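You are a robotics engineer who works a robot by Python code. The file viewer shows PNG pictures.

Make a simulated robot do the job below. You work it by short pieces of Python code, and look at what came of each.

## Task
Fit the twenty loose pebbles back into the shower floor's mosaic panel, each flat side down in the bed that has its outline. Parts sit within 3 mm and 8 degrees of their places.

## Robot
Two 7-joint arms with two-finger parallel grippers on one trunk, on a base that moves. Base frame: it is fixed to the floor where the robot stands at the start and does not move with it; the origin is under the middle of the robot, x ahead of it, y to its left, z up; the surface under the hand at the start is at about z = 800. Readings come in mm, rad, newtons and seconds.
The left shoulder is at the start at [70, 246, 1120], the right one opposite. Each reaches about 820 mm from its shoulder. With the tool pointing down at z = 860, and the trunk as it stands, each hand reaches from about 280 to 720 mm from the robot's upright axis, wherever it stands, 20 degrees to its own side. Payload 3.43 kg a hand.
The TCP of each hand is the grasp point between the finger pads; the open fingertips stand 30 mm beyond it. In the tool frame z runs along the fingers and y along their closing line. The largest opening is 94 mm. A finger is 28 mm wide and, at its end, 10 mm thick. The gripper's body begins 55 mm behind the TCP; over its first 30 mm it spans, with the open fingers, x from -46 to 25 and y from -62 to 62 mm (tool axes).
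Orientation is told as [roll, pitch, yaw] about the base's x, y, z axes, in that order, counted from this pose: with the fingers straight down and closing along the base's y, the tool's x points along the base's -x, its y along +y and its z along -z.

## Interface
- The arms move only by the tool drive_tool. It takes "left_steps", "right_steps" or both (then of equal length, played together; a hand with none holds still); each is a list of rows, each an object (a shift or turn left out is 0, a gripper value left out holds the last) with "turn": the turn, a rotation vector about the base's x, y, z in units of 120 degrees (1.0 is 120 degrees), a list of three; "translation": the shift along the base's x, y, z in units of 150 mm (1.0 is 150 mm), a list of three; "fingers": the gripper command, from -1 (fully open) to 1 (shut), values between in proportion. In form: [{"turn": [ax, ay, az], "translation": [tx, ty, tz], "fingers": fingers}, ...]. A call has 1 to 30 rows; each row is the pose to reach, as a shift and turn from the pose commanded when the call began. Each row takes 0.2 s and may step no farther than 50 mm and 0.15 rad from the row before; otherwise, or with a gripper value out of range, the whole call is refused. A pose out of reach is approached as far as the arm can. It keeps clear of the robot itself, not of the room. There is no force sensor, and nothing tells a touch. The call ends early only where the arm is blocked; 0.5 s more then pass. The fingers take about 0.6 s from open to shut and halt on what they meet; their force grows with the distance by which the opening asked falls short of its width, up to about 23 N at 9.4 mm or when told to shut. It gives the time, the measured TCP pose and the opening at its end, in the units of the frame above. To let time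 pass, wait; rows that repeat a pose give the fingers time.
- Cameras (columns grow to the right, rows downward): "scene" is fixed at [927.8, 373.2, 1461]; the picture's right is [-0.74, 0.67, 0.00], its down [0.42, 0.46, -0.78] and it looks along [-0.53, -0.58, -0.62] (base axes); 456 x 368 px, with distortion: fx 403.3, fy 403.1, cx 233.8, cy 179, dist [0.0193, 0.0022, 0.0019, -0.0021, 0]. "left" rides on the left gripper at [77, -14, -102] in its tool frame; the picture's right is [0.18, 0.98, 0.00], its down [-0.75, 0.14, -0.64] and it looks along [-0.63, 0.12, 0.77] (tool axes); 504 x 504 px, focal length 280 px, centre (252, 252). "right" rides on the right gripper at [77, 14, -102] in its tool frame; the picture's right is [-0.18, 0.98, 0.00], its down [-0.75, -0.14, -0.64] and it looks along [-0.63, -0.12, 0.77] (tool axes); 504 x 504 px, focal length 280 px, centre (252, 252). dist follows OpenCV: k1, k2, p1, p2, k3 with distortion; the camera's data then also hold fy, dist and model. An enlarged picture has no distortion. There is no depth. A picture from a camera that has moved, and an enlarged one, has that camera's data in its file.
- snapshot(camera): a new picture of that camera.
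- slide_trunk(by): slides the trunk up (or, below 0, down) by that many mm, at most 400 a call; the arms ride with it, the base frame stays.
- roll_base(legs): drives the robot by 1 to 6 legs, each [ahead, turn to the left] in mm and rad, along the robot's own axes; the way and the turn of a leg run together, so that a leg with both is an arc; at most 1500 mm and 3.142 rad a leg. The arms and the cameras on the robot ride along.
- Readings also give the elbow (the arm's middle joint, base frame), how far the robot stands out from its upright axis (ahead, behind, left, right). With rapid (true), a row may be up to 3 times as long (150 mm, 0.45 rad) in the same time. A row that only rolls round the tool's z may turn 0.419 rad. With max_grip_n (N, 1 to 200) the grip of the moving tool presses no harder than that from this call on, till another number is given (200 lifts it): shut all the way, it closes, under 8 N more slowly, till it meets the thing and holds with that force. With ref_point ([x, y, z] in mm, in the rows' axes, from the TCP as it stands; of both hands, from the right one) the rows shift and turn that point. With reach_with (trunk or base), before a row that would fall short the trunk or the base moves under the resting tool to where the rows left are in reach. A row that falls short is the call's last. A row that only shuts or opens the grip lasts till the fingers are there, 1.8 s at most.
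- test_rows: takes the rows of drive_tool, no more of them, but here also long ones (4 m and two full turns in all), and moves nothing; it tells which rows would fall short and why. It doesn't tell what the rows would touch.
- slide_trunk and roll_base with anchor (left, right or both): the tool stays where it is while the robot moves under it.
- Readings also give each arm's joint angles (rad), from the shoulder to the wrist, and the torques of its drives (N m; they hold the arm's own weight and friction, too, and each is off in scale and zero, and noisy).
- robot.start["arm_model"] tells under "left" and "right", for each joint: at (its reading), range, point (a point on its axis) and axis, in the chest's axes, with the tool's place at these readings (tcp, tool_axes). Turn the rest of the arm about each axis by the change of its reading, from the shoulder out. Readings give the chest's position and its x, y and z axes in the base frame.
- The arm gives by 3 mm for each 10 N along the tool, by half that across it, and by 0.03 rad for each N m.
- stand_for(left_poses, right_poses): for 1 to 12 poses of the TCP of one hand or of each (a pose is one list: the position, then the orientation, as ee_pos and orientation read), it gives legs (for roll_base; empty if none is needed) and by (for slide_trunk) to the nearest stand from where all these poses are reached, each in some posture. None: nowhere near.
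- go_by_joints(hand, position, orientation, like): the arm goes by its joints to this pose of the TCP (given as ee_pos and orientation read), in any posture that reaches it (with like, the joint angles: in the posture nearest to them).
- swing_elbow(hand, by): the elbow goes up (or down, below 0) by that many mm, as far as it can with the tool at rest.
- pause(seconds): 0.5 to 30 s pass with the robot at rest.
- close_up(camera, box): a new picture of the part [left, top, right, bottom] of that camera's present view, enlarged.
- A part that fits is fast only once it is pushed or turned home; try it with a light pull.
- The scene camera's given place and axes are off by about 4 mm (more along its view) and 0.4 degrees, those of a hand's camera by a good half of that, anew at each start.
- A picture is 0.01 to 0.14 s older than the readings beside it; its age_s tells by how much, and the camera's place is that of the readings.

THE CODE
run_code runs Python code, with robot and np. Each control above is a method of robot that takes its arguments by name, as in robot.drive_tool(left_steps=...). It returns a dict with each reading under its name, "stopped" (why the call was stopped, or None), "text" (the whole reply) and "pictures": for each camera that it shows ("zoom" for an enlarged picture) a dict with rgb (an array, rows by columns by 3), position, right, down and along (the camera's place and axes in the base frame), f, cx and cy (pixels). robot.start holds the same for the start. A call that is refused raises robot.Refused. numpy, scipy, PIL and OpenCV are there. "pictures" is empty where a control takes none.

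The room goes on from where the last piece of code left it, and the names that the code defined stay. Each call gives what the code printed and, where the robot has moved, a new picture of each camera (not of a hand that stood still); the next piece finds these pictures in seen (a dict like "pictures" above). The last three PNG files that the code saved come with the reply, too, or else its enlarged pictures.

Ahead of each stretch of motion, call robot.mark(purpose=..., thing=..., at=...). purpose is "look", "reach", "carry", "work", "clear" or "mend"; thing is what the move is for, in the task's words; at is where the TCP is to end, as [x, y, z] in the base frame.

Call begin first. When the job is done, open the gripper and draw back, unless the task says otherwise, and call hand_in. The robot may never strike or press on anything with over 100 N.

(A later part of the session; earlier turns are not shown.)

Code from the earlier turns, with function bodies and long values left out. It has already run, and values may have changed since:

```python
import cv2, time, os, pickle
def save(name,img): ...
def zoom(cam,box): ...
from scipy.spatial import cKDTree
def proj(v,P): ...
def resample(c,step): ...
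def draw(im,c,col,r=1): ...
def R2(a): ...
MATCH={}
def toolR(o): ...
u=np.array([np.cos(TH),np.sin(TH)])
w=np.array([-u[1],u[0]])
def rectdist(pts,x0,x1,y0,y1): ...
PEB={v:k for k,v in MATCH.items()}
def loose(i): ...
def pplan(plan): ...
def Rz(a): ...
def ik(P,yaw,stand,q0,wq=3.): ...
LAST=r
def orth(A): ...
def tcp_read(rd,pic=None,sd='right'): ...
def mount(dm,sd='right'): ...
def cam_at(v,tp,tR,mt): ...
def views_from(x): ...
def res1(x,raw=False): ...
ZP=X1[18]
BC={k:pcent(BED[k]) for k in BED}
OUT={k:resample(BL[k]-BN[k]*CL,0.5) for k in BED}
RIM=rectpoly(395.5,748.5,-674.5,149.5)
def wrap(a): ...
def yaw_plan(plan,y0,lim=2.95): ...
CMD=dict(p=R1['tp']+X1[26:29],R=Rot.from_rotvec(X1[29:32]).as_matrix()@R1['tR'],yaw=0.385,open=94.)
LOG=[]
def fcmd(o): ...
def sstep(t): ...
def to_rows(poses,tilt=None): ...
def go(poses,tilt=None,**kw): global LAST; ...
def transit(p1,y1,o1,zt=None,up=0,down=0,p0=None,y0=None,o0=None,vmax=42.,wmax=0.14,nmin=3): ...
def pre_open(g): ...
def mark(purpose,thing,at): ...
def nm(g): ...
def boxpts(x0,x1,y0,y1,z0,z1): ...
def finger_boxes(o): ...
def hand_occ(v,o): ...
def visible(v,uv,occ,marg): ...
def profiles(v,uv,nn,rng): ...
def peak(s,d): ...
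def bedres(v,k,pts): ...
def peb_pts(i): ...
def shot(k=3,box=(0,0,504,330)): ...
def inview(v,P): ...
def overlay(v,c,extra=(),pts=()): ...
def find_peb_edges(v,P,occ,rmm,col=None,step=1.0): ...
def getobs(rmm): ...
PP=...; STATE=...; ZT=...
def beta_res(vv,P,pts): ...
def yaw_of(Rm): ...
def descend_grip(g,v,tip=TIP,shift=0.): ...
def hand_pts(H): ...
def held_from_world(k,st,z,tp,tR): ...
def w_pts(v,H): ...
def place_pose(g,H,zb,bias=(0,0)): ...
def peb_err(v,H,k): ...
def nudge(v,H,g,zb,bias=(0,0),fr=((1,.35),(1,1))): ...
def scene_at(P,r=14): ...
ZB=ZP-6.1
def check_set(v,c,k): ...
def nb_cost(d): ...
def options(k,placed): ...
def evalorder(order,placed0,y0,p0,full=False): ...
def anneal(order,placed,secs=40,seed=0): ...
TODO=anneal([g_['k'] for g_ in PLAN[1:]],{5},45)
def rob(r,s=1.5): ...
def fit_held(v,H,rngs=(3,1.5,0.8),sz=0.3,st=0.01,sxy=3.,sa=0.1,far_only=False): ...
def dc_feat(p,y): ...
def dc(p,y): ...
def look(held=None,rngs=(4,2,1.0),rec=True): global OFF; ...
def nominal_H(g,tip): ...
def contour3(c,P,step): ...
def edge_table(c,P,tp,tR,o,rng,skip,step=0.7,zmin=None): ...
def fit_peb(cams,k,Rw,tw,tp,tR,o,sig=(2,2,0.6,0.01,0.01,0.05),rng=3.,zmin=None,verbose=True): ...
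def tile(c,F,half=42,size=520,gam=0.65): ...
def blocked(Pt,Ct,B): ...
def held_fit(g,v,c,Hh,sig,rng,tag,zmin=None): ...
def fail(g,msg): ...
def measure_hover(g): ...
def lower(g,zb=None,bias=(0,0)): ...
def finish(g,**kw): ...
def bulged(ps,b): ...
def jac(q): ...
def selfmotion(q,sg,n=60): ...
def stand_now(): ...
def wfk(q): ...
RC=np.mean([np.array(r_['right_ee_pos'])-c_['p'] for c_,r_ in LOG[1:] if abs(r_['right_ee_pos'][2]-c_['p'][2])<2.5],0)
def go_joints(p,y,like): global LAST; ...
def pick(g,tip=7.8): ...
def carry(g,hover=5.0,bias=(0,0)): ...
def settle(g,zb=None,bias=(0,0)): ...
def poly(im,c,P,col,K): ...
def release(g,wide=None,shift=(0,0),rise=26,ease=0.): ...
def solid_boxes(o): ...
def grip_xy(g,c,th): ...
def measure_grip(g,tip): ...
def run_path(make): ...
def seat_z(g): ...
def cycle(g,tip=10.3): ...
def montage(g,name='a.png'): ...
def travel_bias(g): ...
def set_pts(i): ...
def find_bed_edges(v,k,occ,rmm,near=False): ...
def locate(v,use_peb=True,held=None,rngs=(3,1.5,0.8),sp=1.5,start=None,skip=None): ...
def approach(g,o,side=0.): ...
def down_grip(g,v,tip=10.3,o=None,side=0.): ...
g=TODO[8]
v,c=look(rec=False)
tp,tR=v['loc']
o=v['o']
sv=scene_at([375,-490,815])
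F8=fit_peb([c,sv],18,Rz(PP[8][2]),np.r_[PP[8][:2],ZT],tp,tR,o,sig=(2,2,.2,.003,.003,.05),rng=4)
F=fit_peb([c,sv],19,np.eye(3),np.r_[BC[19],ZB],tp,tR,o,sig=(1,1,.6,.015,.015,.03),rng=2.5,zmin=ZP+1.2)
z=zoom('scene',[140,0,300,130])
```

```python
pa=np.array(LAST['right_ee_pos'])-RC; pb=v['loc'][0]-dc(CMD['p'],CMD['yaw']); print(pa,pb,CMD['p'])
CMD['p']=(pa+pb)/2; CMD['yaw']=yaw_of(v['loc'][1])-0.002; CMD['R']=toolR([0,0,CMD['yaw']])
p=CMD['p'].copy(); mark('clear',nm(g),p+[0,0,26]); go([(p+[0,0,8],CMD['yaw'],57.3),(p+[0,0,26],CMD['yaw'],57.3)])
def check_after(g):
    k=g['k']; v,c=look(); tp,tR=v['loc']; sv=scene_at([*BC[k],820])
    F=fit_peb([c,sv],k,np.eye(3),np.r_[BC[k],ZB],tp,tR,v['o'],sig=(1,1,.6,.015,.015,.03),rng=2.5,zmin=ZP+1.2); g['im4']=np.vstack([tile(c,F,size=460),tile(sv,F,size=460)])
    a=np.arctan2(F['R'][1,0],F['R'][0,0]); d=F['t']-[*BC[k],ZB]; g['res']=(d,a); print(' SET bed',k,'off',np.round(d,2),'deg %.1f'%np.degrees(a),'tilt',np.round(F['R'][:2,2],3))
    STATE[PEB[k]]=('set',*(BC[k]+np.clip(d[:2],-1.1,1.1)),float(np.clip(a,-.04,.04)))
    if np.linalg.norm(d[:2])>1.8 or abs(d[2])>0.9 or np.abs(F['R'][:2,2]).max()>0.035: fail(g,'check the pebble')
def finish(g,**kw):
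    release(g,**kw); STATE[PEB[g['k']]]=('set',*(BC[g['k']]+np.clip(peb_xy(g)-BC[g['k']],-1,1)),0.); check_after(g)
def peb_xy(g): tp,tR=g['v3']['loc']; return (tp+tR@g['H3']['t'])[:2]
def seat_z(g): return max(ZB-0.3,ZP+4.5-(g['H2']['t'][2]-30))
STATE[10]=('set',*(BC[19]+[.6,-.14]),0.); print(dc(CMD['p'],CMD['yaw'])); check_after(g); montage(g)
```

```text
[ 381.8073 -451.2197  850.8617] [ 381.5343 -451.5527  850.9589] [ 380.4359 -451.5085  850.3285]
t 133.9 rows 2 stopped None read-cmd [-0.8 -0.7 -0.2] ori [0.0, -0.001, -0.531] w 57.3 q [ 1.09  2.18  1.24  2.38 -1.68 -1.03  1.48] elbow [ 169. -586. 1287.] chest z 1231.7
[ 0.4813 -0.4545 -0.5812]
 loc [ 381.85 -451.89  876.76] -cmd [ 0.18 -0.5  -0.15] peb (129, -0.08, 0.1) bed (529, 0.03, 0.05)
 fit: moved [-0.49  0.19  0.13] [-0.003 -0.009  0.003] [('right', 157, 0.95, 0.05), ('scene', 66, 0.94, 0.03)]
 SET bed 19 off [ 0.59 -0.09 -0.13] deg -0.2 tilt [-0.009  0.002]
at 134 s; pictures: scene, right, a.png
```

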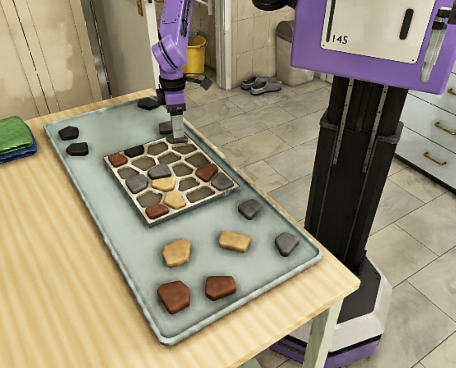

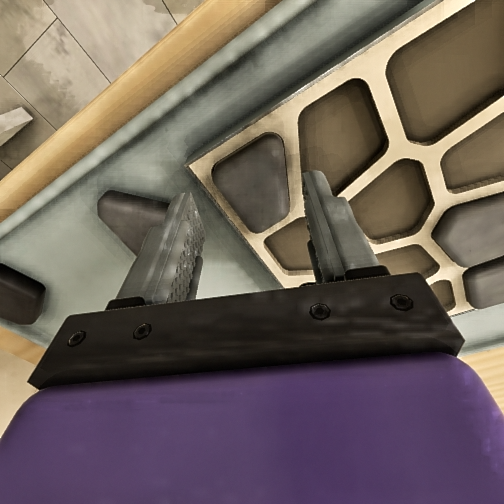

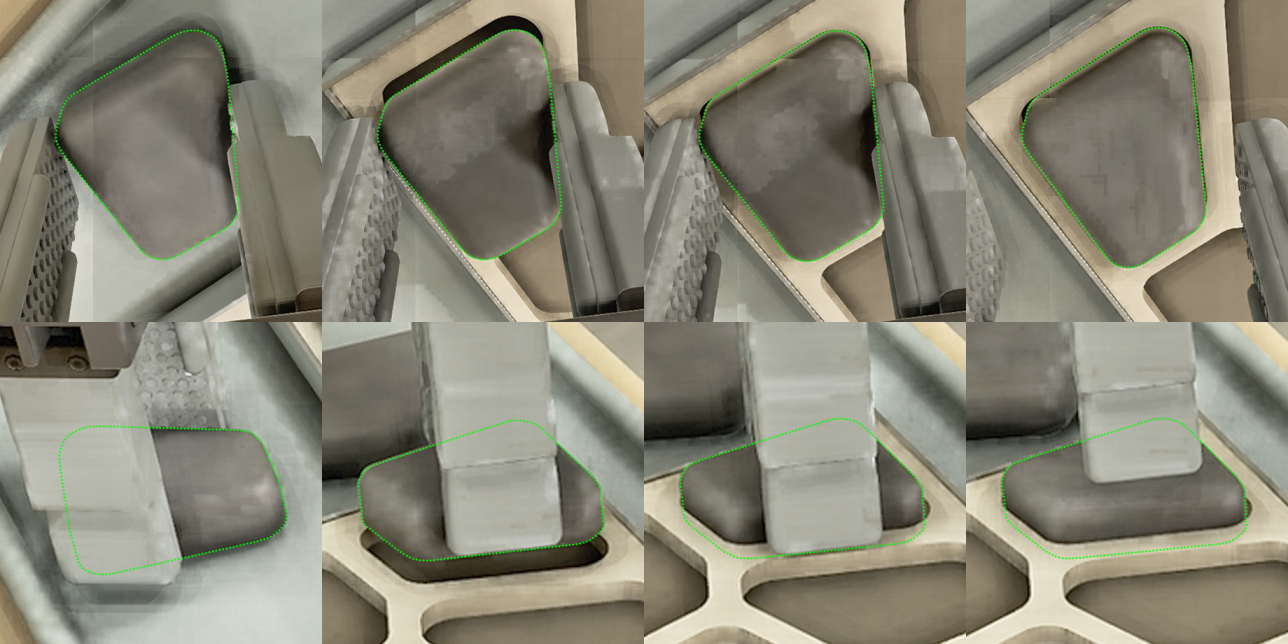

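```python
_transit=transit
def transit(p1,y1,o1,**kw):
    ps=_transit(p1,y1,o1,**kw); o0=CMD['open']
    return [(p,y,o0 if j<1 else o1) for j,(p,y,o) in enumerate(ps)]
def open_for(o):
    o0=CMD['open']; return o if abs(o-o0)>=3.3 else (o0 if o0>=o-1.5 else o0+3.3)
def pick(g,tip=10.8):
    i=PEB[g['k']]; st=STATE[i]; xy=grip_xy(g,st[1:3],st[3]); o=pre_open(g); D=dc(xy,g['yp'])
    direct=o>=g['W']+12 and g['marg']>=6 and not any(min(d)<2 for d in g['tight'].values()); o=open_for(o); pg=np.r_[xy,ZT+tip+30]-D; shut=max(0,g['W']-12)
    mark('reach',nm(g),pg+D)
    run_path(lambda wm:transit(pg if direct else np.r_[pg[:2],864],g['yp'],o,zt=884,down=3 if direct else 1,wmax=wm)+([(pg,g['yp'],shut)] if direct else []))
    if direct: measure_grip(g,tip)
    else: v,c=look(); down_grip(g,v,tip,o)
def finger_room(g,tp,tR,o):
    out={}
    for i in STATE:
        s=STATE[i]
        if s[0]=='held' or i==PEB[g['k']] or np.linalg.norm(np.array(s[1:3])-tp[:2])>120: continue
        P=OUT[MATCH[i]]@R2(s[3]).T+s[1:3]; q=(np.c_[P,np.full(len(P),tp[2]-33)]-tp)@tR
        d=min(rectdist(q,-14.7,12.3,o/2,o/2+10.3),rectdist(q,-14.7,12.3,-o/2-10.3,-o/2))
        if d<6: out[MATCH[i] if s[0]=='set' else 'loose%d'%i]=round(float(d),1)
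    return out
def finish(g,**kw):
    tp,tR=g['v3']['loc']; o0=g['v3']['o']; o=o0+3.5
    for oo in np.arange(o0+3.5,g['W']+7,0.5):
        if min(list(finger_room(g,tp,tR,oo).values())+[9])>=1.5: o=oo
    print(' room shut',finger_room(g,tp,tR,o0),'open by %.1f'%(o-o0),finger_room(g,tp,tR,o),'tips over grout %.1f'%(tp[2]-33.2-ZP))
    release(g,wide=o-g['W'],**kw); STATE[PEB[g['k']]]=('set',*(BC[g['k']]+np.clip(peb_xy(g)-BC[g['k']],-1,1)),0.); check_after(g)
def cycle(g,tip=10.8):
    print('== bed',g['k'],'pebble',PEB[g['k']]); pick(g,tip); carry(g); lower(g,seat_z(g),travel_bias(g)); finish(g); montage(g)
g=TODO[9]; cycle(g)
```

```text
== bed 18 pebble 8
t 136.1 rows 8 stopped None read-cmd [-0.5 -2.   1.3] ori [0.002, 0.002, -0.274] w 51.6 q [ 1.11  2.23  1.1   2.17 -1.61 -0.85  0.86] elbow [ 149. -584. 1290.] chest z 1231.7
 loc [ 364.47 -532.08  843.88] -cmd [ 0.64 -1.85  0.11] peb (126, 0.02, 0.03) bed (162, 0.03, 0.05)
 fit: moved [ 0.08 -0.52 -0.04] [-0.001 -0.003  0.006] [('right', 199, 0.99, 0.05), ('scene', 115, 0.97, 0.1)]
 off nominal [ 0.4  -0.51  0.61] tip 11.41 W 52.3 read 51.6
t 141.0 rows 22 stopped None read-cmd [ 0.6 -1.1  0.5] ori [0.001, -0.002, 1.746] w 51.6 q [ 1.04  1.98  1.28  2.4  -1.77 -1.06 -0.53] elbow [ 222. -589. 1271.] chest z 1231.7
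 loc [ 396.23 -401.47  863.11] -cmd [ 1.8  -2.44 -0.46] peb (125, 0.03, 0.06) bed (526, 0.04, 0.06)
 fit: moved [ 0.07  0.22 -0.35] [-0.006  0.009 -0.   ] [('right', 201, 0.98, 0.08), ('scene', 153, 0.96, 0.08)]
 pebble vs bed: xy [ 0.27 -0.22] deg -0.22 bottom over rim 5.38 tilt [0.007 0.004]
 pebble vs bed: xy [ 0.27 -0.22] deg -0.22 bottom over rim 5.38 tilt [0.007 0.004]
t 142.2 rows 4 stopped None read-cmd [-0.2 -0.6  0.8] ori [0.002, -0.002, 1.755] w 51.6 q [ 1.04  1.95  1.25  2.38 -1.81 -1.04 -0.52] elbow [ 228. -589. 1267.] chest z 1231.7
 loc [ 395.11 -400.7   851.91] -cmd [ 1.29 -2.19  0.12] peb (121, 0.03, 0.05) bed (493, 0.06, 0.06)
 fit: moved [ 0.14 -0.08 -0.14] [ 0.002  0.006 -0.002] [('right', 86, 0.82, 0.07), ('scene', 71, 0.99, 0.07)]
 pebble vs bed: xy [-0.73  0.41] deg 0.41 bottom over rim -5.67 tilt [0.004 0.01 ]
 room shut {19: 5.4} open by 7.5 {19: 5.8} tips over grout 2.1
t 143.9 rows 4 stopped None read-cmd [-2.2 -0.7 -0.2] ori [0.0, -0.001, 1.758] w 59.5 q [ 1.05  2.03  1.3   2.44 -1.73 -1.1  -0.55] elbow [ 210. -590. 1276.] chest z 1231.7
 loc [ 393.83 -400.86  876.38] -cmd [ 0.02 -2.34 -1.41] peb (178, -0.03, 0.1) bed (635, 0.04, 0.06)
 fit: moved [-0.56  0.65 -0.27] [ 0.001  0.009 -0.01 ] [('right', 107, 0.64, 0.06), ('scene', 81, 0.95, 0.06)]
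 SET bed 18 off [-0.72  0.36  0.27] deg 0.6 tilt [-0.002  0.009]
at 144 s; pictures: scene, right, a.png
```

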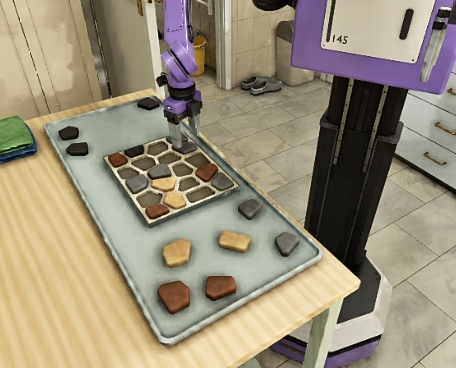

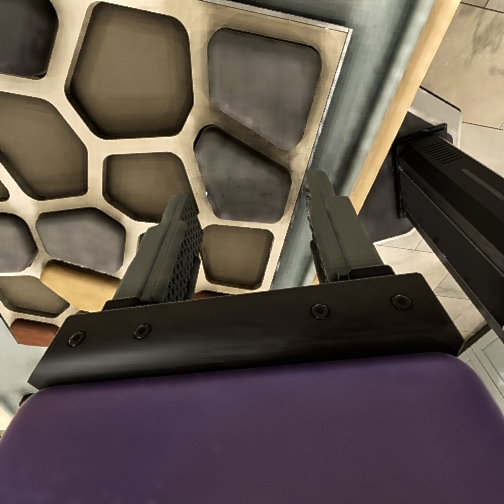

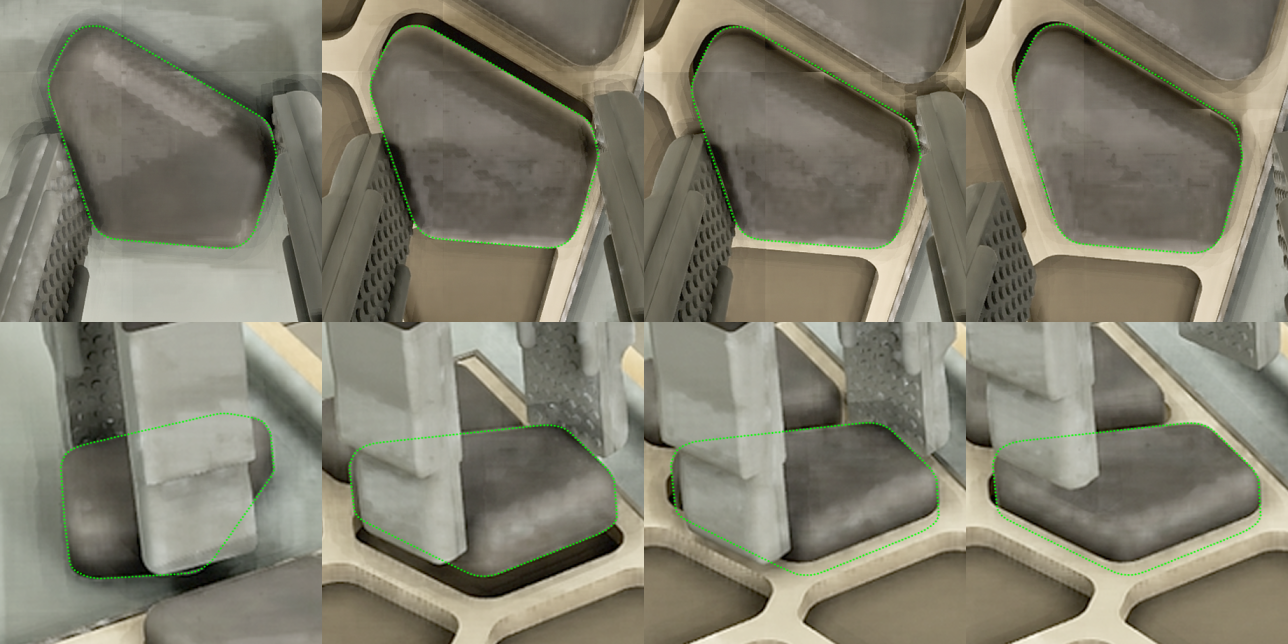

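```python
def travel_bias(g): return np.array([-0.15,0.2])
g=TODO[10]; cycle(g,10.6)
```

```text
== bed 17 pebble 0
t 146.7 rows 11 stopped None read-cmd [ 0.6 -1.9  0.6] ori [0.0, -0.002, 1.667] w 59.5 q [ 1.24  2.35  1.07  1.69 -1.11 -0.96 -1.83] elbow [ 112. -576. 1279.] chest z 1231.3
 loc [ 329.44 -707.4   864.05] -cmd [ 1.68 -4.31  0.05] peb (152, -0.06, 0.1) bed None
 fix [  0.22   0.97 -21.07]
t 148.4 rows 4 stopped None read-cmd [ 0.1 -1.1  0.3] ori [0.0, -0.003, 1.667] w 53.2 q [ 1.27  2.31  1.    1.66 -1.13 -0.91 -1.84] elbow [ 123. -581. 1271.] chest z 1231.3
 loc [ 329.84 -705.58  842.57] -cmd [ 1.86 -3.46 -0.36] peb None bed None
 fit: moved [-0.35 -0.09  0.14] [-0.004 -0.005  0.007] [('right', 205, 1.0, 0.14), ('scene', 182, 1.0, 0.15)]
 off nominal [ 0.5  -0.06 -0.3 ] tip 10.30 W 53.6 read 53.2
t 152.0 rows 16 stopped None read-cmd [ 1.  -1.   0.3] ori [0.0, -0.004, 1.41] w 53.2 q [ 0.99  1.81  1.38  2.42 -1.79 -1.16  0.05] elbow [ 268. -583. 1250.] chest z 1230.7
 loc [ 406.32 -347.16  862.7 ] -cmd [ 1.05 -1.85  0.21] peb (161, 0.04, 0.14) bed (541, 0.04, 0.05)
 fit: moved [ 0.    0.21 -0.07] [ 0.001  0.001 -0.004] [('right', 198, 0.98, 0.1), ('scene', 181, 0.99, 0.05)]
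 pebble vs bed: xy [0.32 0.53] deg 0.3 bottom over rim 5.85 tilt [ 0.    -0.006]
 pebble vs bed: xy [0.32 0.53] deg 0.3 bottom over rim 5.85 tilt [ 0.    -0.006]
t 153.1 rows 4 stopped None read-cmd [-1.4 -0.7 -0.1] ori [0.0, -0.003, 1.41] w 53.2 q [ 0.98  1.78  1.36  2.4  -1.83 -1.13  0.06] elbow [ 272. -580. 1244.] chest z 1230.8
 loc [ 405.42 -347.52  850.81] -cmd [ 0.67 -1.88 -0.1 ] peb (136, 0.14, 0.18) bed (477, 0.03, 0.05)
 fit: moved [-0.43  0.06 -0.04] [-0.008  0.011 -0.001] [('right', 104, 0.96, 0.03), ('scene', 67, 0.86, 0.06)]
 pebble vs bed: xy [-0.69  0.52] deg 0.32 bottom over rim -6.0 tilt [0.011 0.004]
 room shut {} open by 7.0 {} tips over grout 1.0
t 154.9 rows 4 stopped None read-cmd [ 0.4 -2.  -0.5] ori [-0.001, -0.004, 1.402] w 60.4 q [ 1.01  1.85  1.4   2.46 -1.74 -1.19  0.04] elbow [ 257. -583. 1254.] chest z 1230.7
 loc [ 404.9  -348.36  876.39] -cmd [ 0.16 -2.72 -0.52] peb (222, -0.07, 0.16) bed (674, 0.03, 0.05)
 fit: moved [-0.14  0.59  0.21] [-0.009  0.    -0.009] [('right', 123, 0.64, 0.11), ('scene', 107, 0.88, 0.1)]
 SET bed 17 off [-0.63  0.25 -0.21] deg 0.5 tilt [ 0.009 -0.001]
at 155 s; pictures: scene, right, a.png
```

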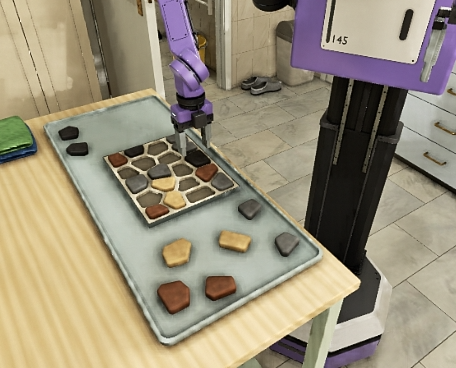

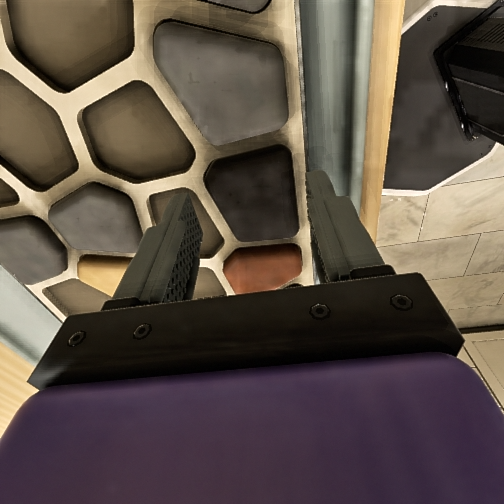

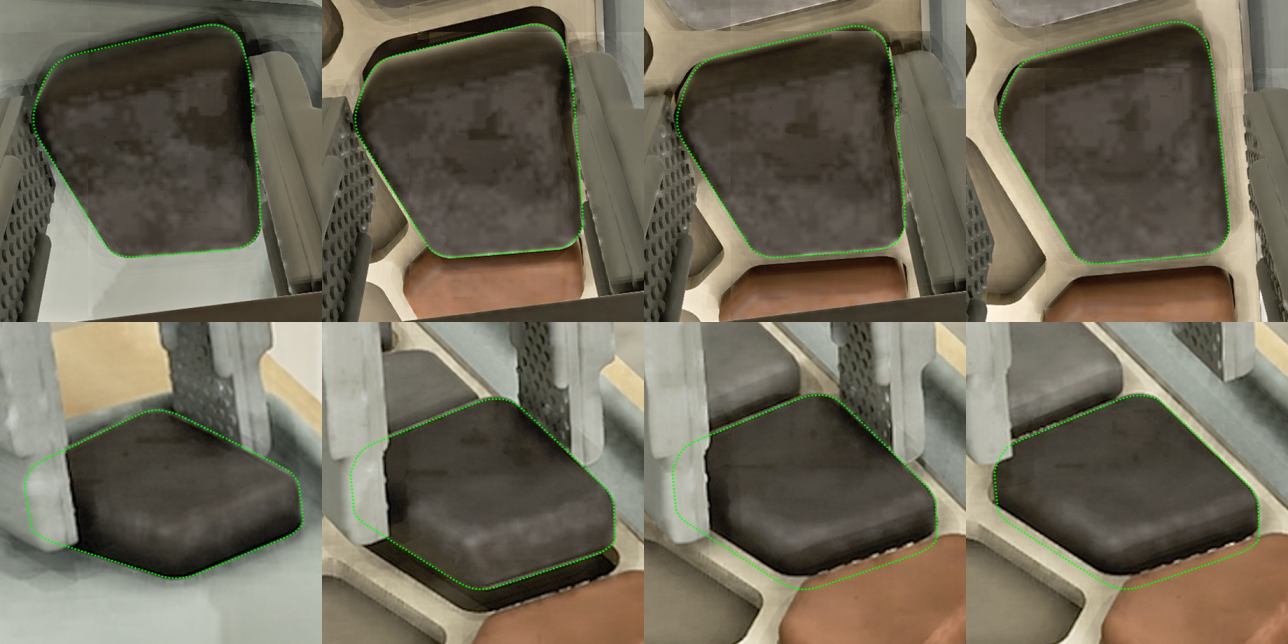

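```python
def travel_bias(g): return np.array([0.,0.15])
g=TODO[11]; cycle(g,10.8)
```

```text
== bed 8 pebble 19
t 159.0 rows 17 stopped None read-cmd [ 0.4 -0.3  0.9] ori [0.001, 0.002, 1.427] w 52.6 q [ 1.22  0.31  1.61  0.77 -1.32 -1.53 -0.12] elbow [ 467. -256. 1137.] chest z 1232.6
 loc [695.7  -35.89 843.42] -cmd [ 0.06 -1.32 -0.22] peb (134, -0.03, 0.06) bed None
 fit: moved [ 0.15 -0.29  0.14] [ 0.001 -0.005  0.002] [('right', 210, 0.99, 0.09), ('scene', 127, 0.99, 0.04)]
 off nominal [-0.37 -0.29  0.33] tip 11.13 W 53.5 read 52.6
t 163.0 rows 18 stopped None read-cmd [ 0.5 -0.  -0.2] ori [0.0, -0.003, 1.75] w 52.6 q [ 1.    1.75  1.54  2.02 -1.44 -1.16 -0.72] elbow [ 287. -580. 1240.] chest z 1230.3
 loc [ 515.56 -420.57  863.56] -cmd [ 0.99 -2.28  0.38] peb (198, -0.06, 0.18) bed (446, 0.05, 0.07)
 fit: moved [ 0.15 -0.03 -0.16] [-0.001  0.015  0.005] [('right', 209, 0.98, 0.05), ('scene', 153, 0.97, 0.05)]
 pebble vs bed: xy [-0.42 -0.12] deg -0.0 bottom over rim 5.93 tilt [-0.001  0.008]
 pebble vs bed: xy [-0.42 -0.12] deg -0.0 bottom over rim 5.93 tilt [-0.001  0.008]
t 164.2 rows 4 stopped None read-cmd [-0.4 -1.   0.5] ori [0.002, -0.001, 1.75] w 52.6 q [ 0.99  1.72  1.52  2.   -1.47 -1.14 -0.72] elbow [ 293. -576. 1238.] chest z 1230.4
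 loc [ 516.   -419.79  851.54] -cmd [ 1.01 -1.77  0.68] peb (136, -0.09, 0.12) bed (388, 0.05, 0.07)
 fit: moved [ 0.2   0.01 -0.09] [ 0.005 -0.01   0.002] [('right', 101, 0.96, 0.04), ('scene', 64, 0.81, 0.12)]
 pebble vs bed: xy [0.02 0.51] deg -0.13 bottom over rim -6.01 tilt [-0.003 -0.003]
 room shut {} open by 7.5 {} tips over grout 1.7
t 165.9 rows 4 stopped None read-cmd [-0.8 -0.8 -1.1] ori [0.002, -0.001, 1.75] w 59.7 q [ 1.02  1.77  1.54  2.05 -1.42 -1.2  -0.72] elbow [ 279. -580. 1247.] chest z 1230.3
 loc [ 515.87 -420.77  876.17] -cmd [ 0.88 -2.75 -0.68] peb (289, 0.01, 0.16) bed (555, 0.04, 0.06)
 fit: moved [-0.33  0.11 -0.16] [ 0.015 -0.002 -0.002] [('right', 157, 0.93, 0.09), ('scene', 69, 0.7, 0.07)]
 SET bed 8 off [-0.06  0.33  0.16] deg 0.1 tilt [-0.014 -0.004]
at 166 s; pictures: scene, right, a.png
```

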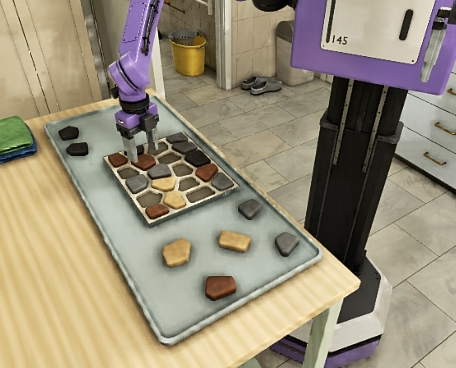

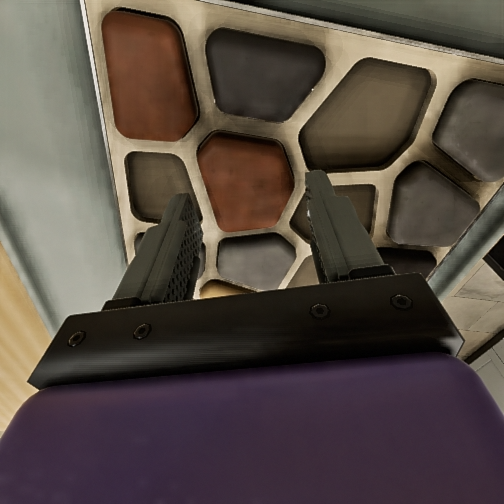

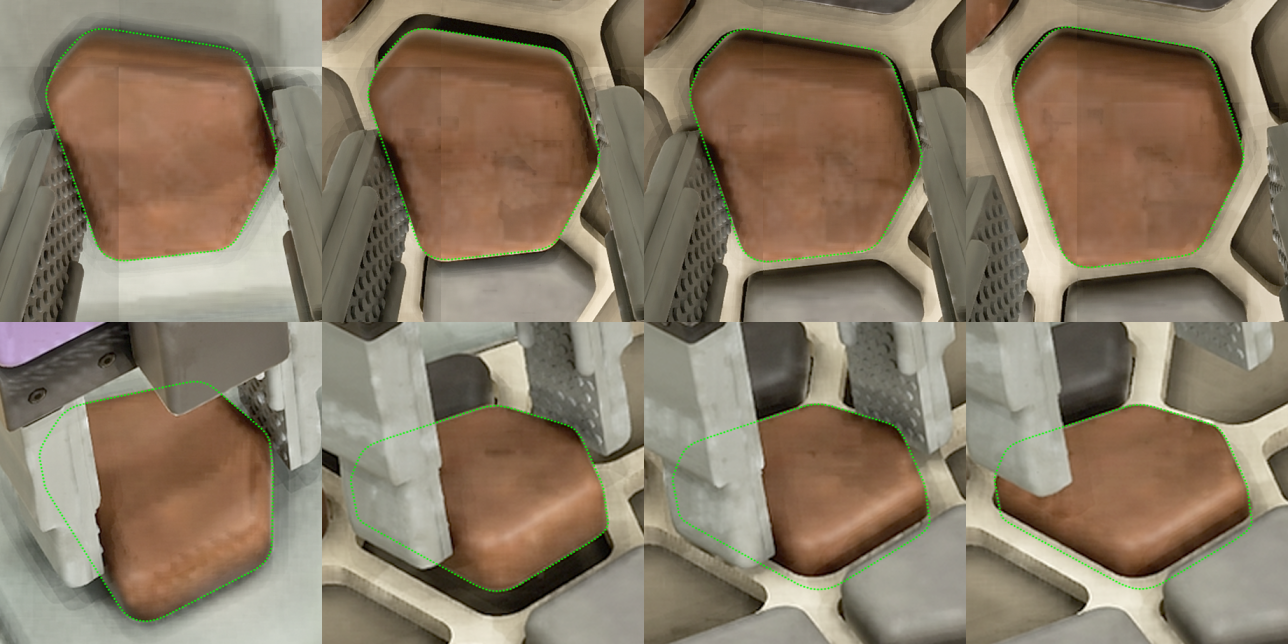

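```python
g=TODO[12]; pick(g,10.9); carry(g); lower(g,seat_z(g),0.6*w); finish(g); montage(g)
```

```text
t 169.6 rows 15 stopped None read-cmd [-1.5  0.2  1.6] ori [-0.001, -0.002, 2.095] w 39.0 q [ 1.12  0.7   1.56  1.72 -1.5  -1.58 -0.18] elbow [ 455. -376. 1128.] chest z 1232.8
 loc [523.34 -59.87 844.69] -cmd [-0.33 -1.49  0.85] peb (258, 0.08, 0.11) bed None
 fit: moved [-0.01 -0.4  -0.08] [-0.001 -0.005  0.007] [('right', 178, 1.0, 0.07), ('scene', 138, 1.0, 0.05)]
 off nominal [ 0.31 -0.39  1.28] tip 12.18 W 39.8 read 39.0
t 174.9 rows 24 stopped None read-cmd [ 0.2 -0.5  2.4] ori [-0.002, -0.004, -0.148] w 39.0 q [ 1.15  1.3   1.45  2.15 -1.56 -1.43  1.88] elbow [ 385. -515. 1182.] chest z 1231.1
 loc [ 489.93 -224.79  864.48] -cmd [-0.16 -0.57  0.26] peb (285, 0.03, 0.12) bed (454, 0.02, 0.05)
 fit: moved [ 0.11  0.13 -0.33] [ 0.004  0.006 -0.002] [('right', 174, 0.98, 0.05), ('scene', 133, 0.97, 0.09)]
 pebble vs bed: xy [ 0.19 -0.3 ] deg 0.36 bottom over rim 5.97 tilt [-0.001  0.003]
 pebble vs bed: xy [ 0.19 -0.3 ] deg 0.36 bottom over rim 5.97 tilt [-0.001  0.003]
t 176.1 rows 4 stopped None read-cmd [-1.  -0.8  1. ] ori [-0.001, -0.003, -0.157] w 39.0 q [ 1.14  1.27  1.44  2.13 -1.59 -1.4   1.88] elbow [ 388. -515. 1182.] chest z 1231.2
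 loc [ 489.54 -223.46  852.55] -cmd [-0.46 -0.12  0.69] peb (226, 0.02, 0.12) bed (373, 0.03, 0.04)
 fit: moved [ 0.17 -0.06 -0.23] [ 0.001 -0.002 -0.   ] [('right', 72, 0.7, 0.07), ('scene', 40, 0.91, 0.07)]
 pebble vs bed: xy [-0.38  1.05] deg -0.1 bottom over rim -5.73 tilt [-0.003  0.004]
 room shut {} open by 7.5 {} tips over grout 2.7
t 177.5 rows 4 stopped None read-cmd [ 0.2 -0.8 -0.5] ori [-0.001, -0.003, -0.157] w 47.1 q [ 1.19  1.31  1.45  2.17 -1.53 -1.46  1.9 ] elbow [ 383. -521. 1189.] chest z 1231.1
 loc [ 489.8  -223.35  876.34] -cmd [-0.2  -0.   -1.52] peb (325, 0.01, 0.12) bed (534, 0.03, 0.05)
 fit: moved [ 0.49  1.09 -0.08] [ 0.    -0.009 -0.003] [('right', 135, 0.66, 0.04), ('scene', 74, 0.97, 0.08)]
 SET bed 10 off [-0.25  1.14  0.08] deg 0.2 tilt [-0.009  0.001]
at 178 s; pictures: scene, right, a.png
```

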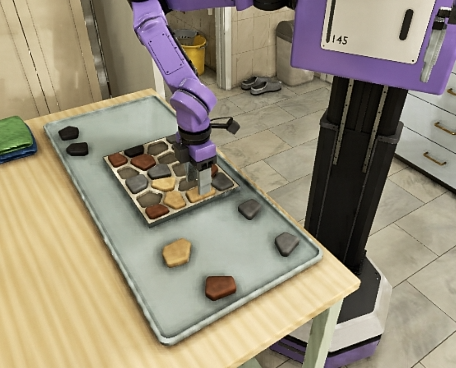

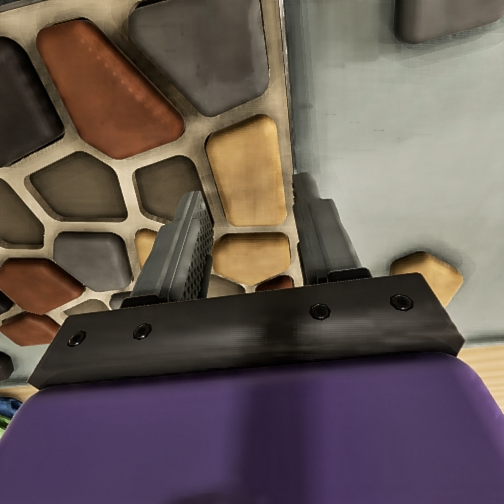

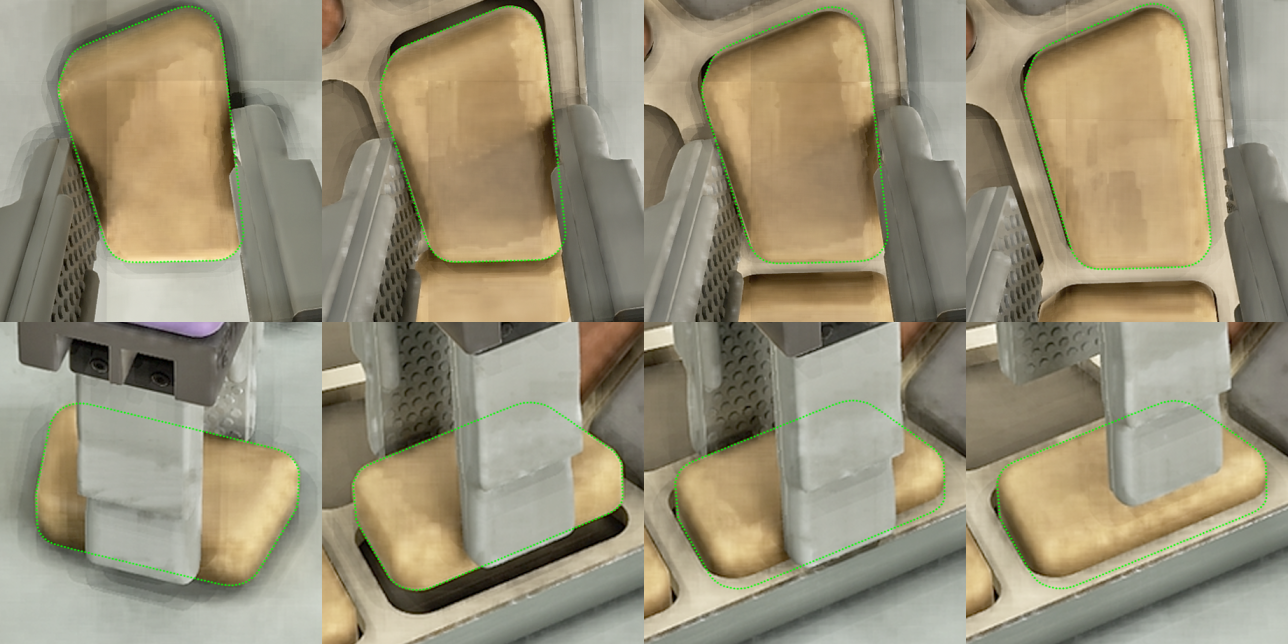

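```python
def tight_in(g,tip=11.8,b=0.5):
    n=np.array([np.cos(g['a']),np.sin(g['a'])]); print('== bed',g['k'],'pebble',PEB[g['k']],g['tight'])
    pick(g,tip); carry(g,5.0,-b*n); tight_down(g,b)
def tight_down(g,b=0.5):
    n=np.array([np.cos(g['a']),np.sin(g['a'])])
    zb=float(np.clip(ZP+4.6+3.2-(g['H2']['t'][2]-30),ZB,ZP-3.4)); lower(g,zb,-b*n)
    tp,tR=g['v3']['loc']; o0=g['v3']['o']; g['room']=finger_room(g,tp,tR,o0+3.5); g['deep']=ZP-(tp+tR@g['H3']['t'])[2]
    print(' room shut',finger_room(g,tp,tR,o0),'opened',g['room'],'tips over grout %.1f, pebble %.1f deep'%(tp[2]-33.2-ZP,g['deep'])); montage(g)
g=TODO[13]; tight_in(g)
```

```text
== bed 11 pebble 15 {10: (np.float64(0.1), np.float64(54.7))}
t 179.8 rows 9 stopped None read-cmd [-0.6  0.5  1.3] ori [0.0, -0.004, 0.171] w 59.0 q [ 1.19  0.49  1.48  1.77 -1.47 -1.65  2.04] elbow [ 468. -311. 1128.] chest z 1232.8
 loc [447.31  14.44 864.02] -cmd [-1.3  -0.24  0.02] peb (216, -0.0, 0.07) bed None
 fix [ -0.12   0.26 -19.89]
t 181.3 rows 4 stopped None read-cmd [-1.3  0.1 -0.6] ori [0.0, -0.004, 0.171] w 43.7 q [ 1.14  0.48  1.48  1.73 -1.52 -1.62  2.01] elbow [ 464. -309. 1117.] chest z 1233.0
 loc [447.07  14.05 843.52] -cmd [-1.42 -0.88 -0.59] peb (66, -0.0, 0.09) bed None
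 fit: moved [ 0.27 -0.05 -0.12] [ 0.001  0.003 -0.007] [('right', 157, 0.91, 0.08), ('scene', 121, 0.87, 0.08)]
 off nominal [ 0.12 -0.06 -0.84] tip 10.96 W 44.5 read 43.7
t 184.7 rows 15 stopped None read-cmd [-0.1 -0.1  0.5] ori [-0.005, -0.001, -0.158] w 43.7 q [ 1.16  1.46  1.4   2.19 -1.59 -1.35  1.74] elbow [ 349. -545. 1204.] chest z 1232.5
 loc [ 485.34 -277.15  862.78] -cmd [ 0.39 -0.22 -0.23] peb (290, -0.05, 0.14) bed (532, 0.03, 0.05)
 fit: moved [ 0.06 -0.11  0.03] [ 0.005 -0.004  0.004] [('right', 163, 0.95, 0.07), ('scene', 108, 0.96, 0.11)]
 pebble vs bed: xy [ 0.49 -0.58] deg -0.14 bottom over rim 5.12 tilt [0.002 0.009]
 pebble vs bed: xy [ 0.49 -0.58] deg -0.14 bottom over rim 5.12 tilt [0.002 0.009]
t 185.8 rows 4 stopped None read-cmd [ 0.1 -0.4  1.1] ori [-0.005, -0.003, -0.158] w 43.7 q [ 1.15  1.45  1.39  2.17 -1.61 -1.33  1.74] elbow [ 351. -545. 1200.] chest z 1232.6
 loc [ 484.47 -277.52  855.13] -cmd [ 0.08 -0.68  0.64] peb (245, -0.04, 0.13) bed (482, 0.03, 0.06)
 fit: moved [-0.   -0.03 -0.17] [0.002 0.    0.004] [('right', 97, 0.94, 0.04), ('scene', 56, 0.9, 0.13)]
 pebble vs bed: xy [-0.35 -1.02] deg -0.42 bottom over rim -2.36 tilt [0.002 0.011]
 room shut {6: 5.0, 10: 2.0} opened {6: 5.0, 10: 0.3} tips over grout 5.3, pebble 2.4 deep
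at 186 s; pictures: scene, right, a.png
```

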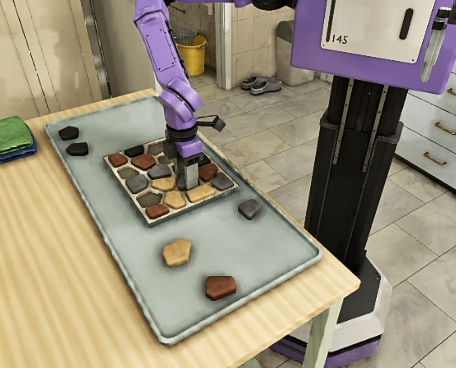

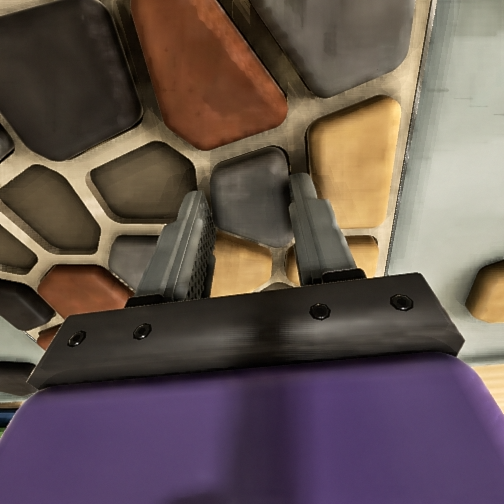

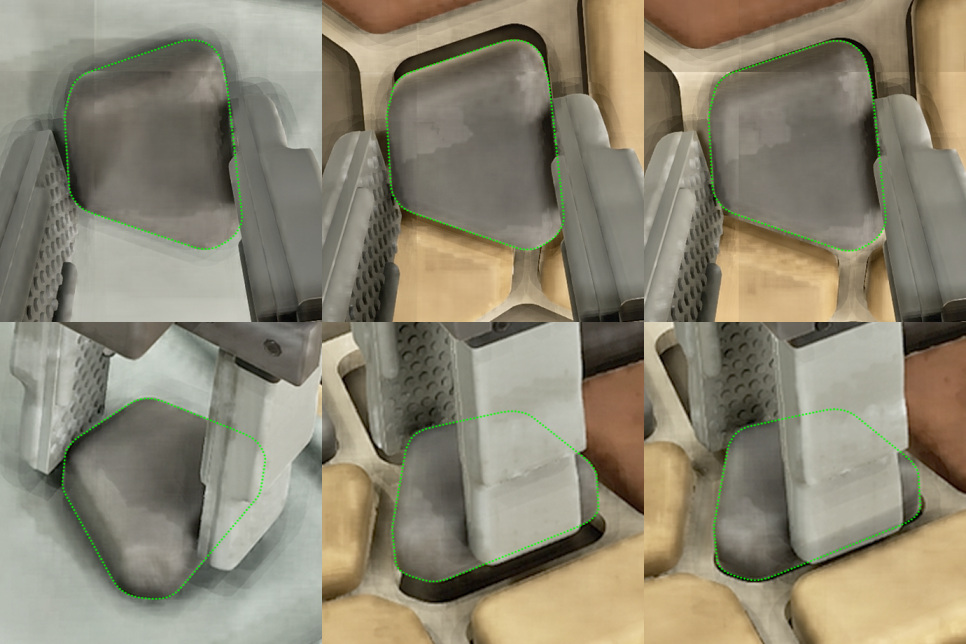

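```python
def tight_out(g):
    room=min(list(g['room'].values())+[9])
    if g['deep']<4.5 and (room>-0.4 or g['deep']<2.8):
        dz=min(5.7-g['deep'],g['v3']['loc'][0][2]-33.2-ZP-1.5) if room>-0.4 else 3.6-g['deep']
        go([(CMD['p']-[0,0,dz],CMD['yaw'],CMD['open'])])
        v,c=look(g['H3'],rec=False); g['H3']=held_fit(g,v,c,g['H3'],(0.8,0.4,0.5,.01,.02,.015),2,'im3',zmin=ZP+1.2); peb_err(v,g['H3'],g['k']); g['v3']=v
    finish(g); montage(g)
def check_neighbour(k):
    v,c=look(rec=False); tp,tR=v['loc']; sv=scene_at([*BC[k],820]); s=STATE[PEB[k]]
    F=fit_peb([c,sv],k,Rz(s[3]),np.r_[s[1:3],ZB],tp,tR,v['o'],sig=(1,1,.6,.015,.015,.03),rng=2.5,zmin=ZP+1.2); d=F['t']-[*BC[k],ZB]
    print(' neighbour',k,'off',np.round(d,2),'tilt',np.round(F['R'][:2,2],3))
tight_out(g); check_neighbour(10)
```

```text
t 186.3 rows 1 stopped None read-cmd [-0.4 -0.3  2.1] ori [-0.005, -0.003, -0.158] w 43.7 q [ 1.15  1.44  1.39  2.17 -1.62 -1.32  1.74] elbow [ 355. -546. 1199.] chest z 1232.5
 loc [ 483.91 -277.05  851.76] -cmd [-0.49 -0.21  0.61] peb (241, -0.05, 0.13) bed (451, 0.04, 0.06)
 fit: moved [0.03 0.   0.06] [-0. -0.  0.] [('right', 94, 0.95, 0.05), ('scene', 24, 0.43, 0.18)]
 pebble vs bed: xy [-0.95 -0.53] deg -0.42 bottom over rim -5.79 tilt [0.002 0.011]
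 room shut {6: 5.7, 10: 1.6} open by 3.5 {6: 5.7, 10: -0.1} tips over grout 1.9
t 187.8 rows 4 stopped None read-cmd [-1.  -2.2  1.7] ori [0.004, 0.001, -0.159] w 46.7 q [ 1.2   1.49  1.41  2.22 -1.54 -1.38  1.74] elbow [ 344. -552. 1209.] chest z 1232.5
 loc [ 483.64 -278.14  878.04] -cmd [-0.76 -1.3   0.89] peb (376, 0.02, 0.13) bed (658, 0.02, 0.05)
 fit: moved [ 0.78 -0.79 -0.13] [ 0.008 -0.006  0.01 ] [('right', 144, 0.98, 0.04), ('scene', 43, 0.57, 0.07)]
 SET bed 11 off [-0.86 -0.73  0.13] deg -0.6 tilt [-0.005  0.009]
 loc [ 483.65 -278.15  878.04] -cmd [-0.75 -1.31  0.89] peb (375, 0.0, 0.11) bed (660, 0.02, 0.05)
 fit: moved [-0.03  0.03 -0.06] [ 0.002 -0.005  0.006] [('right', 120, 0.99, 0.03), ('scene', 126, 0.98, 0.04)]
 neighbour 10 off [-0.18  1.1   0.06] tilt [-0.005  0.003]
at 188 s; pictures: scene, right, a.png
```

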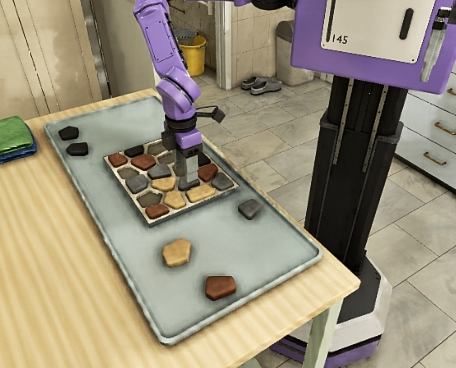

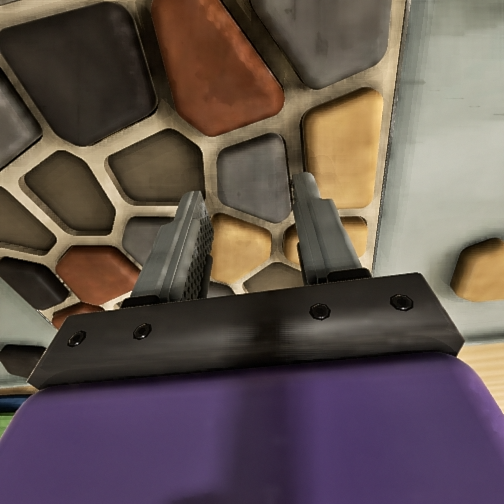

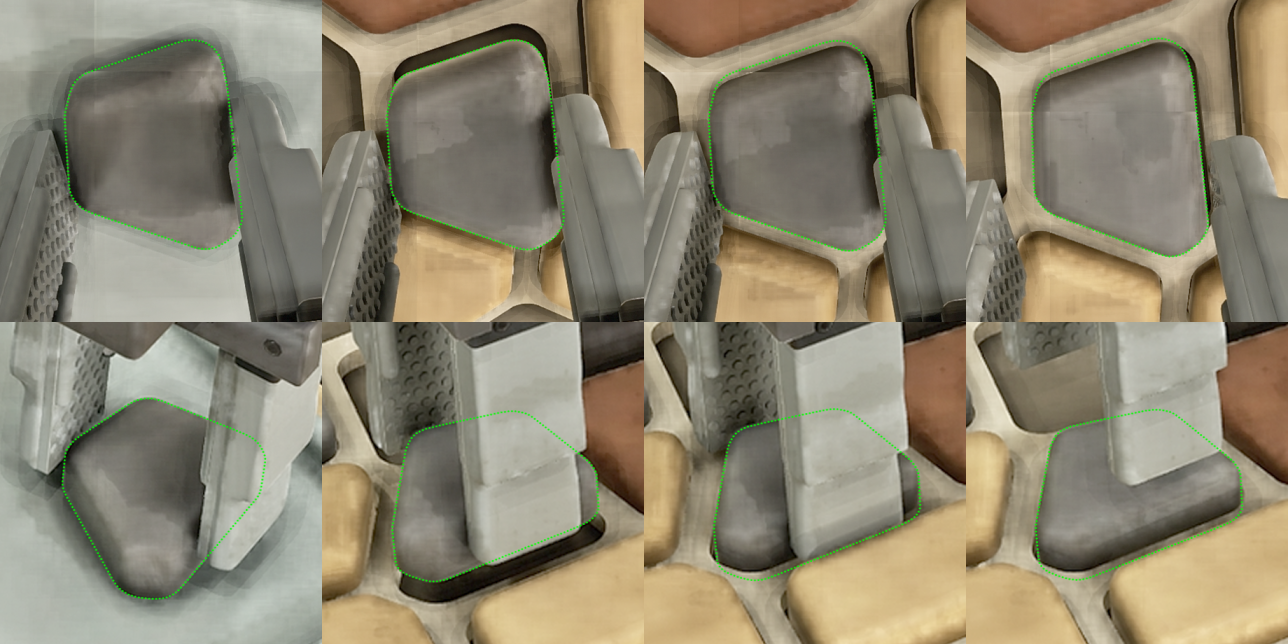

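```python
def tight_down(g,b=0.5):
    n=np.array([np.cos(g['a']),np.sin(g['a'])]); pt,y=place_pose(g,g['H2'],ZB,-b*n)
    room=min(list(finger_room(g,pt,toolR([0,0,y]),g['v']['o']+3.5).values())+[9]); print(' room foreseen',room)
    zb=seat_z(g) if room>-0.5 else float(np.clip(ZP+3.9+3.2-(g['H2']['t'][2]-30),ZB,ZP-4.3)); lower(g,zb,-b*n)
    tp,tR=g['v3']['loc']; o0=g['v3']['o']; g['room']=finger_room(g,tp,tR,o0+3.5); g['deep']=ZP-(tp+tR@g['H3']['t'])[2]
    print(' room shut',finger_room(g,tp,tR,o0),'opened',g['room'],'tips over grout %.1f, pebble %.1f deep'%(tp[2]-33.2-ZP,g['deep'])); montage(g)
g=TODO[14]; tight_in(g,12.1,0.6)
```

```text
== bed 3 pebble 13 {8: (np.float64(0.2), np.float64(54.6))}
t 190.0 rows 8 stopped None read-cmd [ 0.9 -1.2  1.4] ori [-0.006, -0.001, 0.233] w 59.0 q [ 1.13  0.93  1.47  2.13 -1.57 -1.6   1.9 ] elbow [ 439. -433. 1144.] chest z 1233.2
 loc [ 437.39 -113.84  864.28] -cmd [ 0.28 -2.06  0.28] peb (236, 0.04, 0.13) bed (179, 0.02, 0.07)
 fix [ -1.26   1.71 -19.76]
t 191.4 rows 4 stopped None read-cmd [-0.9  0.7  2.9] ori [-0.004, 0.0, 0.245] w 43.8 q [ 1.1   0.9   1.44  2.09 -1.63 -1.56  1.88] elbow [ 438. -430. 1138.] chest z 1233.2
 loc [ 435.29 -111.13  844.09] -cmd [-0.56 -1.06 -0.14] peb (88, 0.14, 0.15) bed (142, -0.0, 0.07)
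 fit: moved [ 0.13 -0.03 -0.11] [-0.    -0.004 -0.018] [('right', 180, 0.99, 0.07), ('scene', 121, 0.99, 0.16)]
 off nominal [-0.51 -0.03 -0.56] tip 11.54 W 44.5 read 43.8
t 195.7 rows 18 stopped None read-cmd [-0.9 -1.   1.5] ori [0.0, -0.003, 1.739] w 43.8 q [ 1.19  1.58  1.43  1.83 -1.36 -1.26 -0.73] elbow [ 324. -561. 1216.] chest z 1233.2
 loc [ 574.06 -406.16  863.75] -cmd [ 0.96 -1.95  0.22] peb (169, 0.13, 0.16) bed (400, 0.03, 0.06)
 fit: moved [-0.17 -0.13  0.19] [-0.004  0.01   0.009] [('right', 174, 0.95, 0.13), ('scene', 107, 0.96, 0.09)]
 pebble vs bed: xy [0.23 0.57] deg -0.21 bottom over rim 5.35 tilt [0.007 0.005]
 room foreseen -1.1
 pebble vs bed: xy [0.23 0.57] deg -0.21 bottom over rim 5.35 tilt [0.007 0.005]
t 197.0 rows 4 stopped None read-cmd [-0.6 -1.5  0.4] ori [0.0, -0.002, 1.735] w 43.8 q [ 1.18  1.56  1.41  1.8  -1.38 -1.22 -0.73] elbow [ 328. -559. 1216.] chest z 1233.3
 loc [ 574.7  -406.97  853.86] -cmd [ 1.26 -2.3   0.31] peb (142, 0.11, 0.17) bed (337, 0.03, 0.05)
 fit: moved [-0.04 -0.07 -0.16] [ 0.     0.001 -0.005] [('right', 110, 0.95, 0.06), ('scene', 67, 0.93, 0.18)]
 pebble vs bed: xy [ 0.96 -0.25] deg -0.08 bottom over rim -4.38 tilt [0.005 0.007]
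 room shut {8: 0.9} opened {8: -0.9} tips over grout 4.0, pebble 4.4 deep
at 197 s; pictures: scene, right, a.png
```

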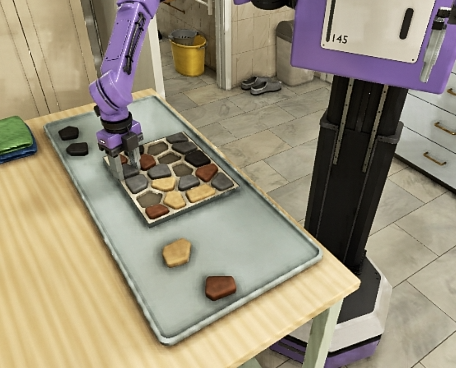

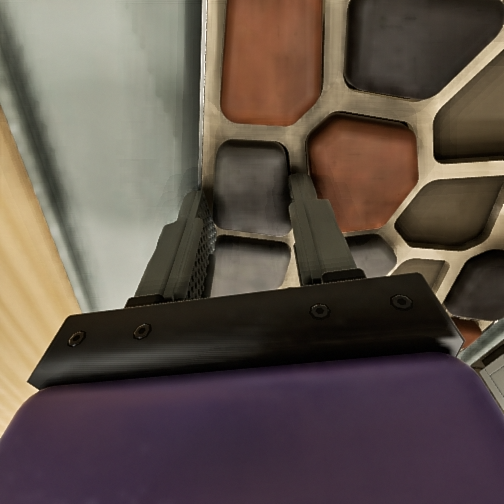

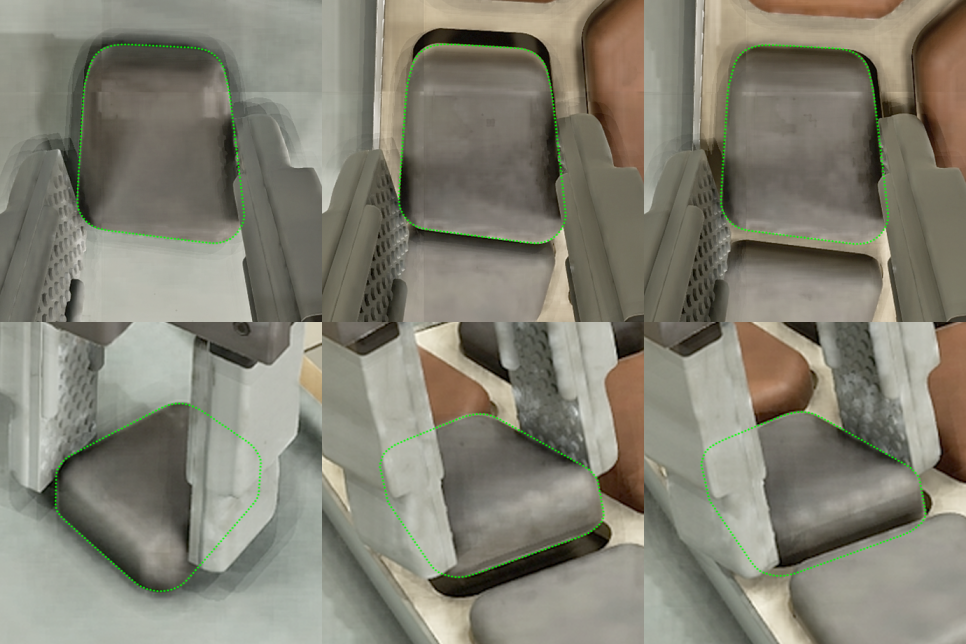

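```python
tight_out(g); check_neighbour(8)
```

```text
room shut {8: 0.9} open by 3.5 {8: -0.9} tips over grout 4.0
t 198.5 rows 4 stopped None read-cmd [-0.7 -0.8 -0. ] ori [0.0, -0.002, 1.735] w 47.7 q [ 1.23  1.61  1.44  1.86 -1.34 -1.3  -0.71] elbow [ 320. -564. 1223.] chest z 1233.2
 loc [ 574.07 -407.07  879.3 ] -cmd [ 0.62 -2.4  -0.25] peb (218, 0.09, 0.12) bed (544, 0.03, 0.04)
 fit: moved [ 0.28 -0.88 -0.24] [0.001 0.009 0.004] [('right', 130, 0.78, 0.04), ('scene', 70, 0.9, 0.04)]
 SET bed 3 off [ 0.93 -0.19  0.24] deg -0.2 tilt [-0.002  0.008]
 loc [ 574.06 -407.07  879.3 ] -cmd [ 0.62 -2.4  -0.25] peb (219, 0.09, 0.12) bed (547, 0.03, 0.05)
 fit: moved [-0.32  0.69 -0.24] [-0.001  0.011  0.004] [('right', 103, 0.97, 0.03), ('scene', 89, 0.92, 0.09)]
 neighbour 8 off [-0.78  0.44  0.24] tilt [-0.001  0.011]
at 198 s; pictures: scene, right, a.png
```

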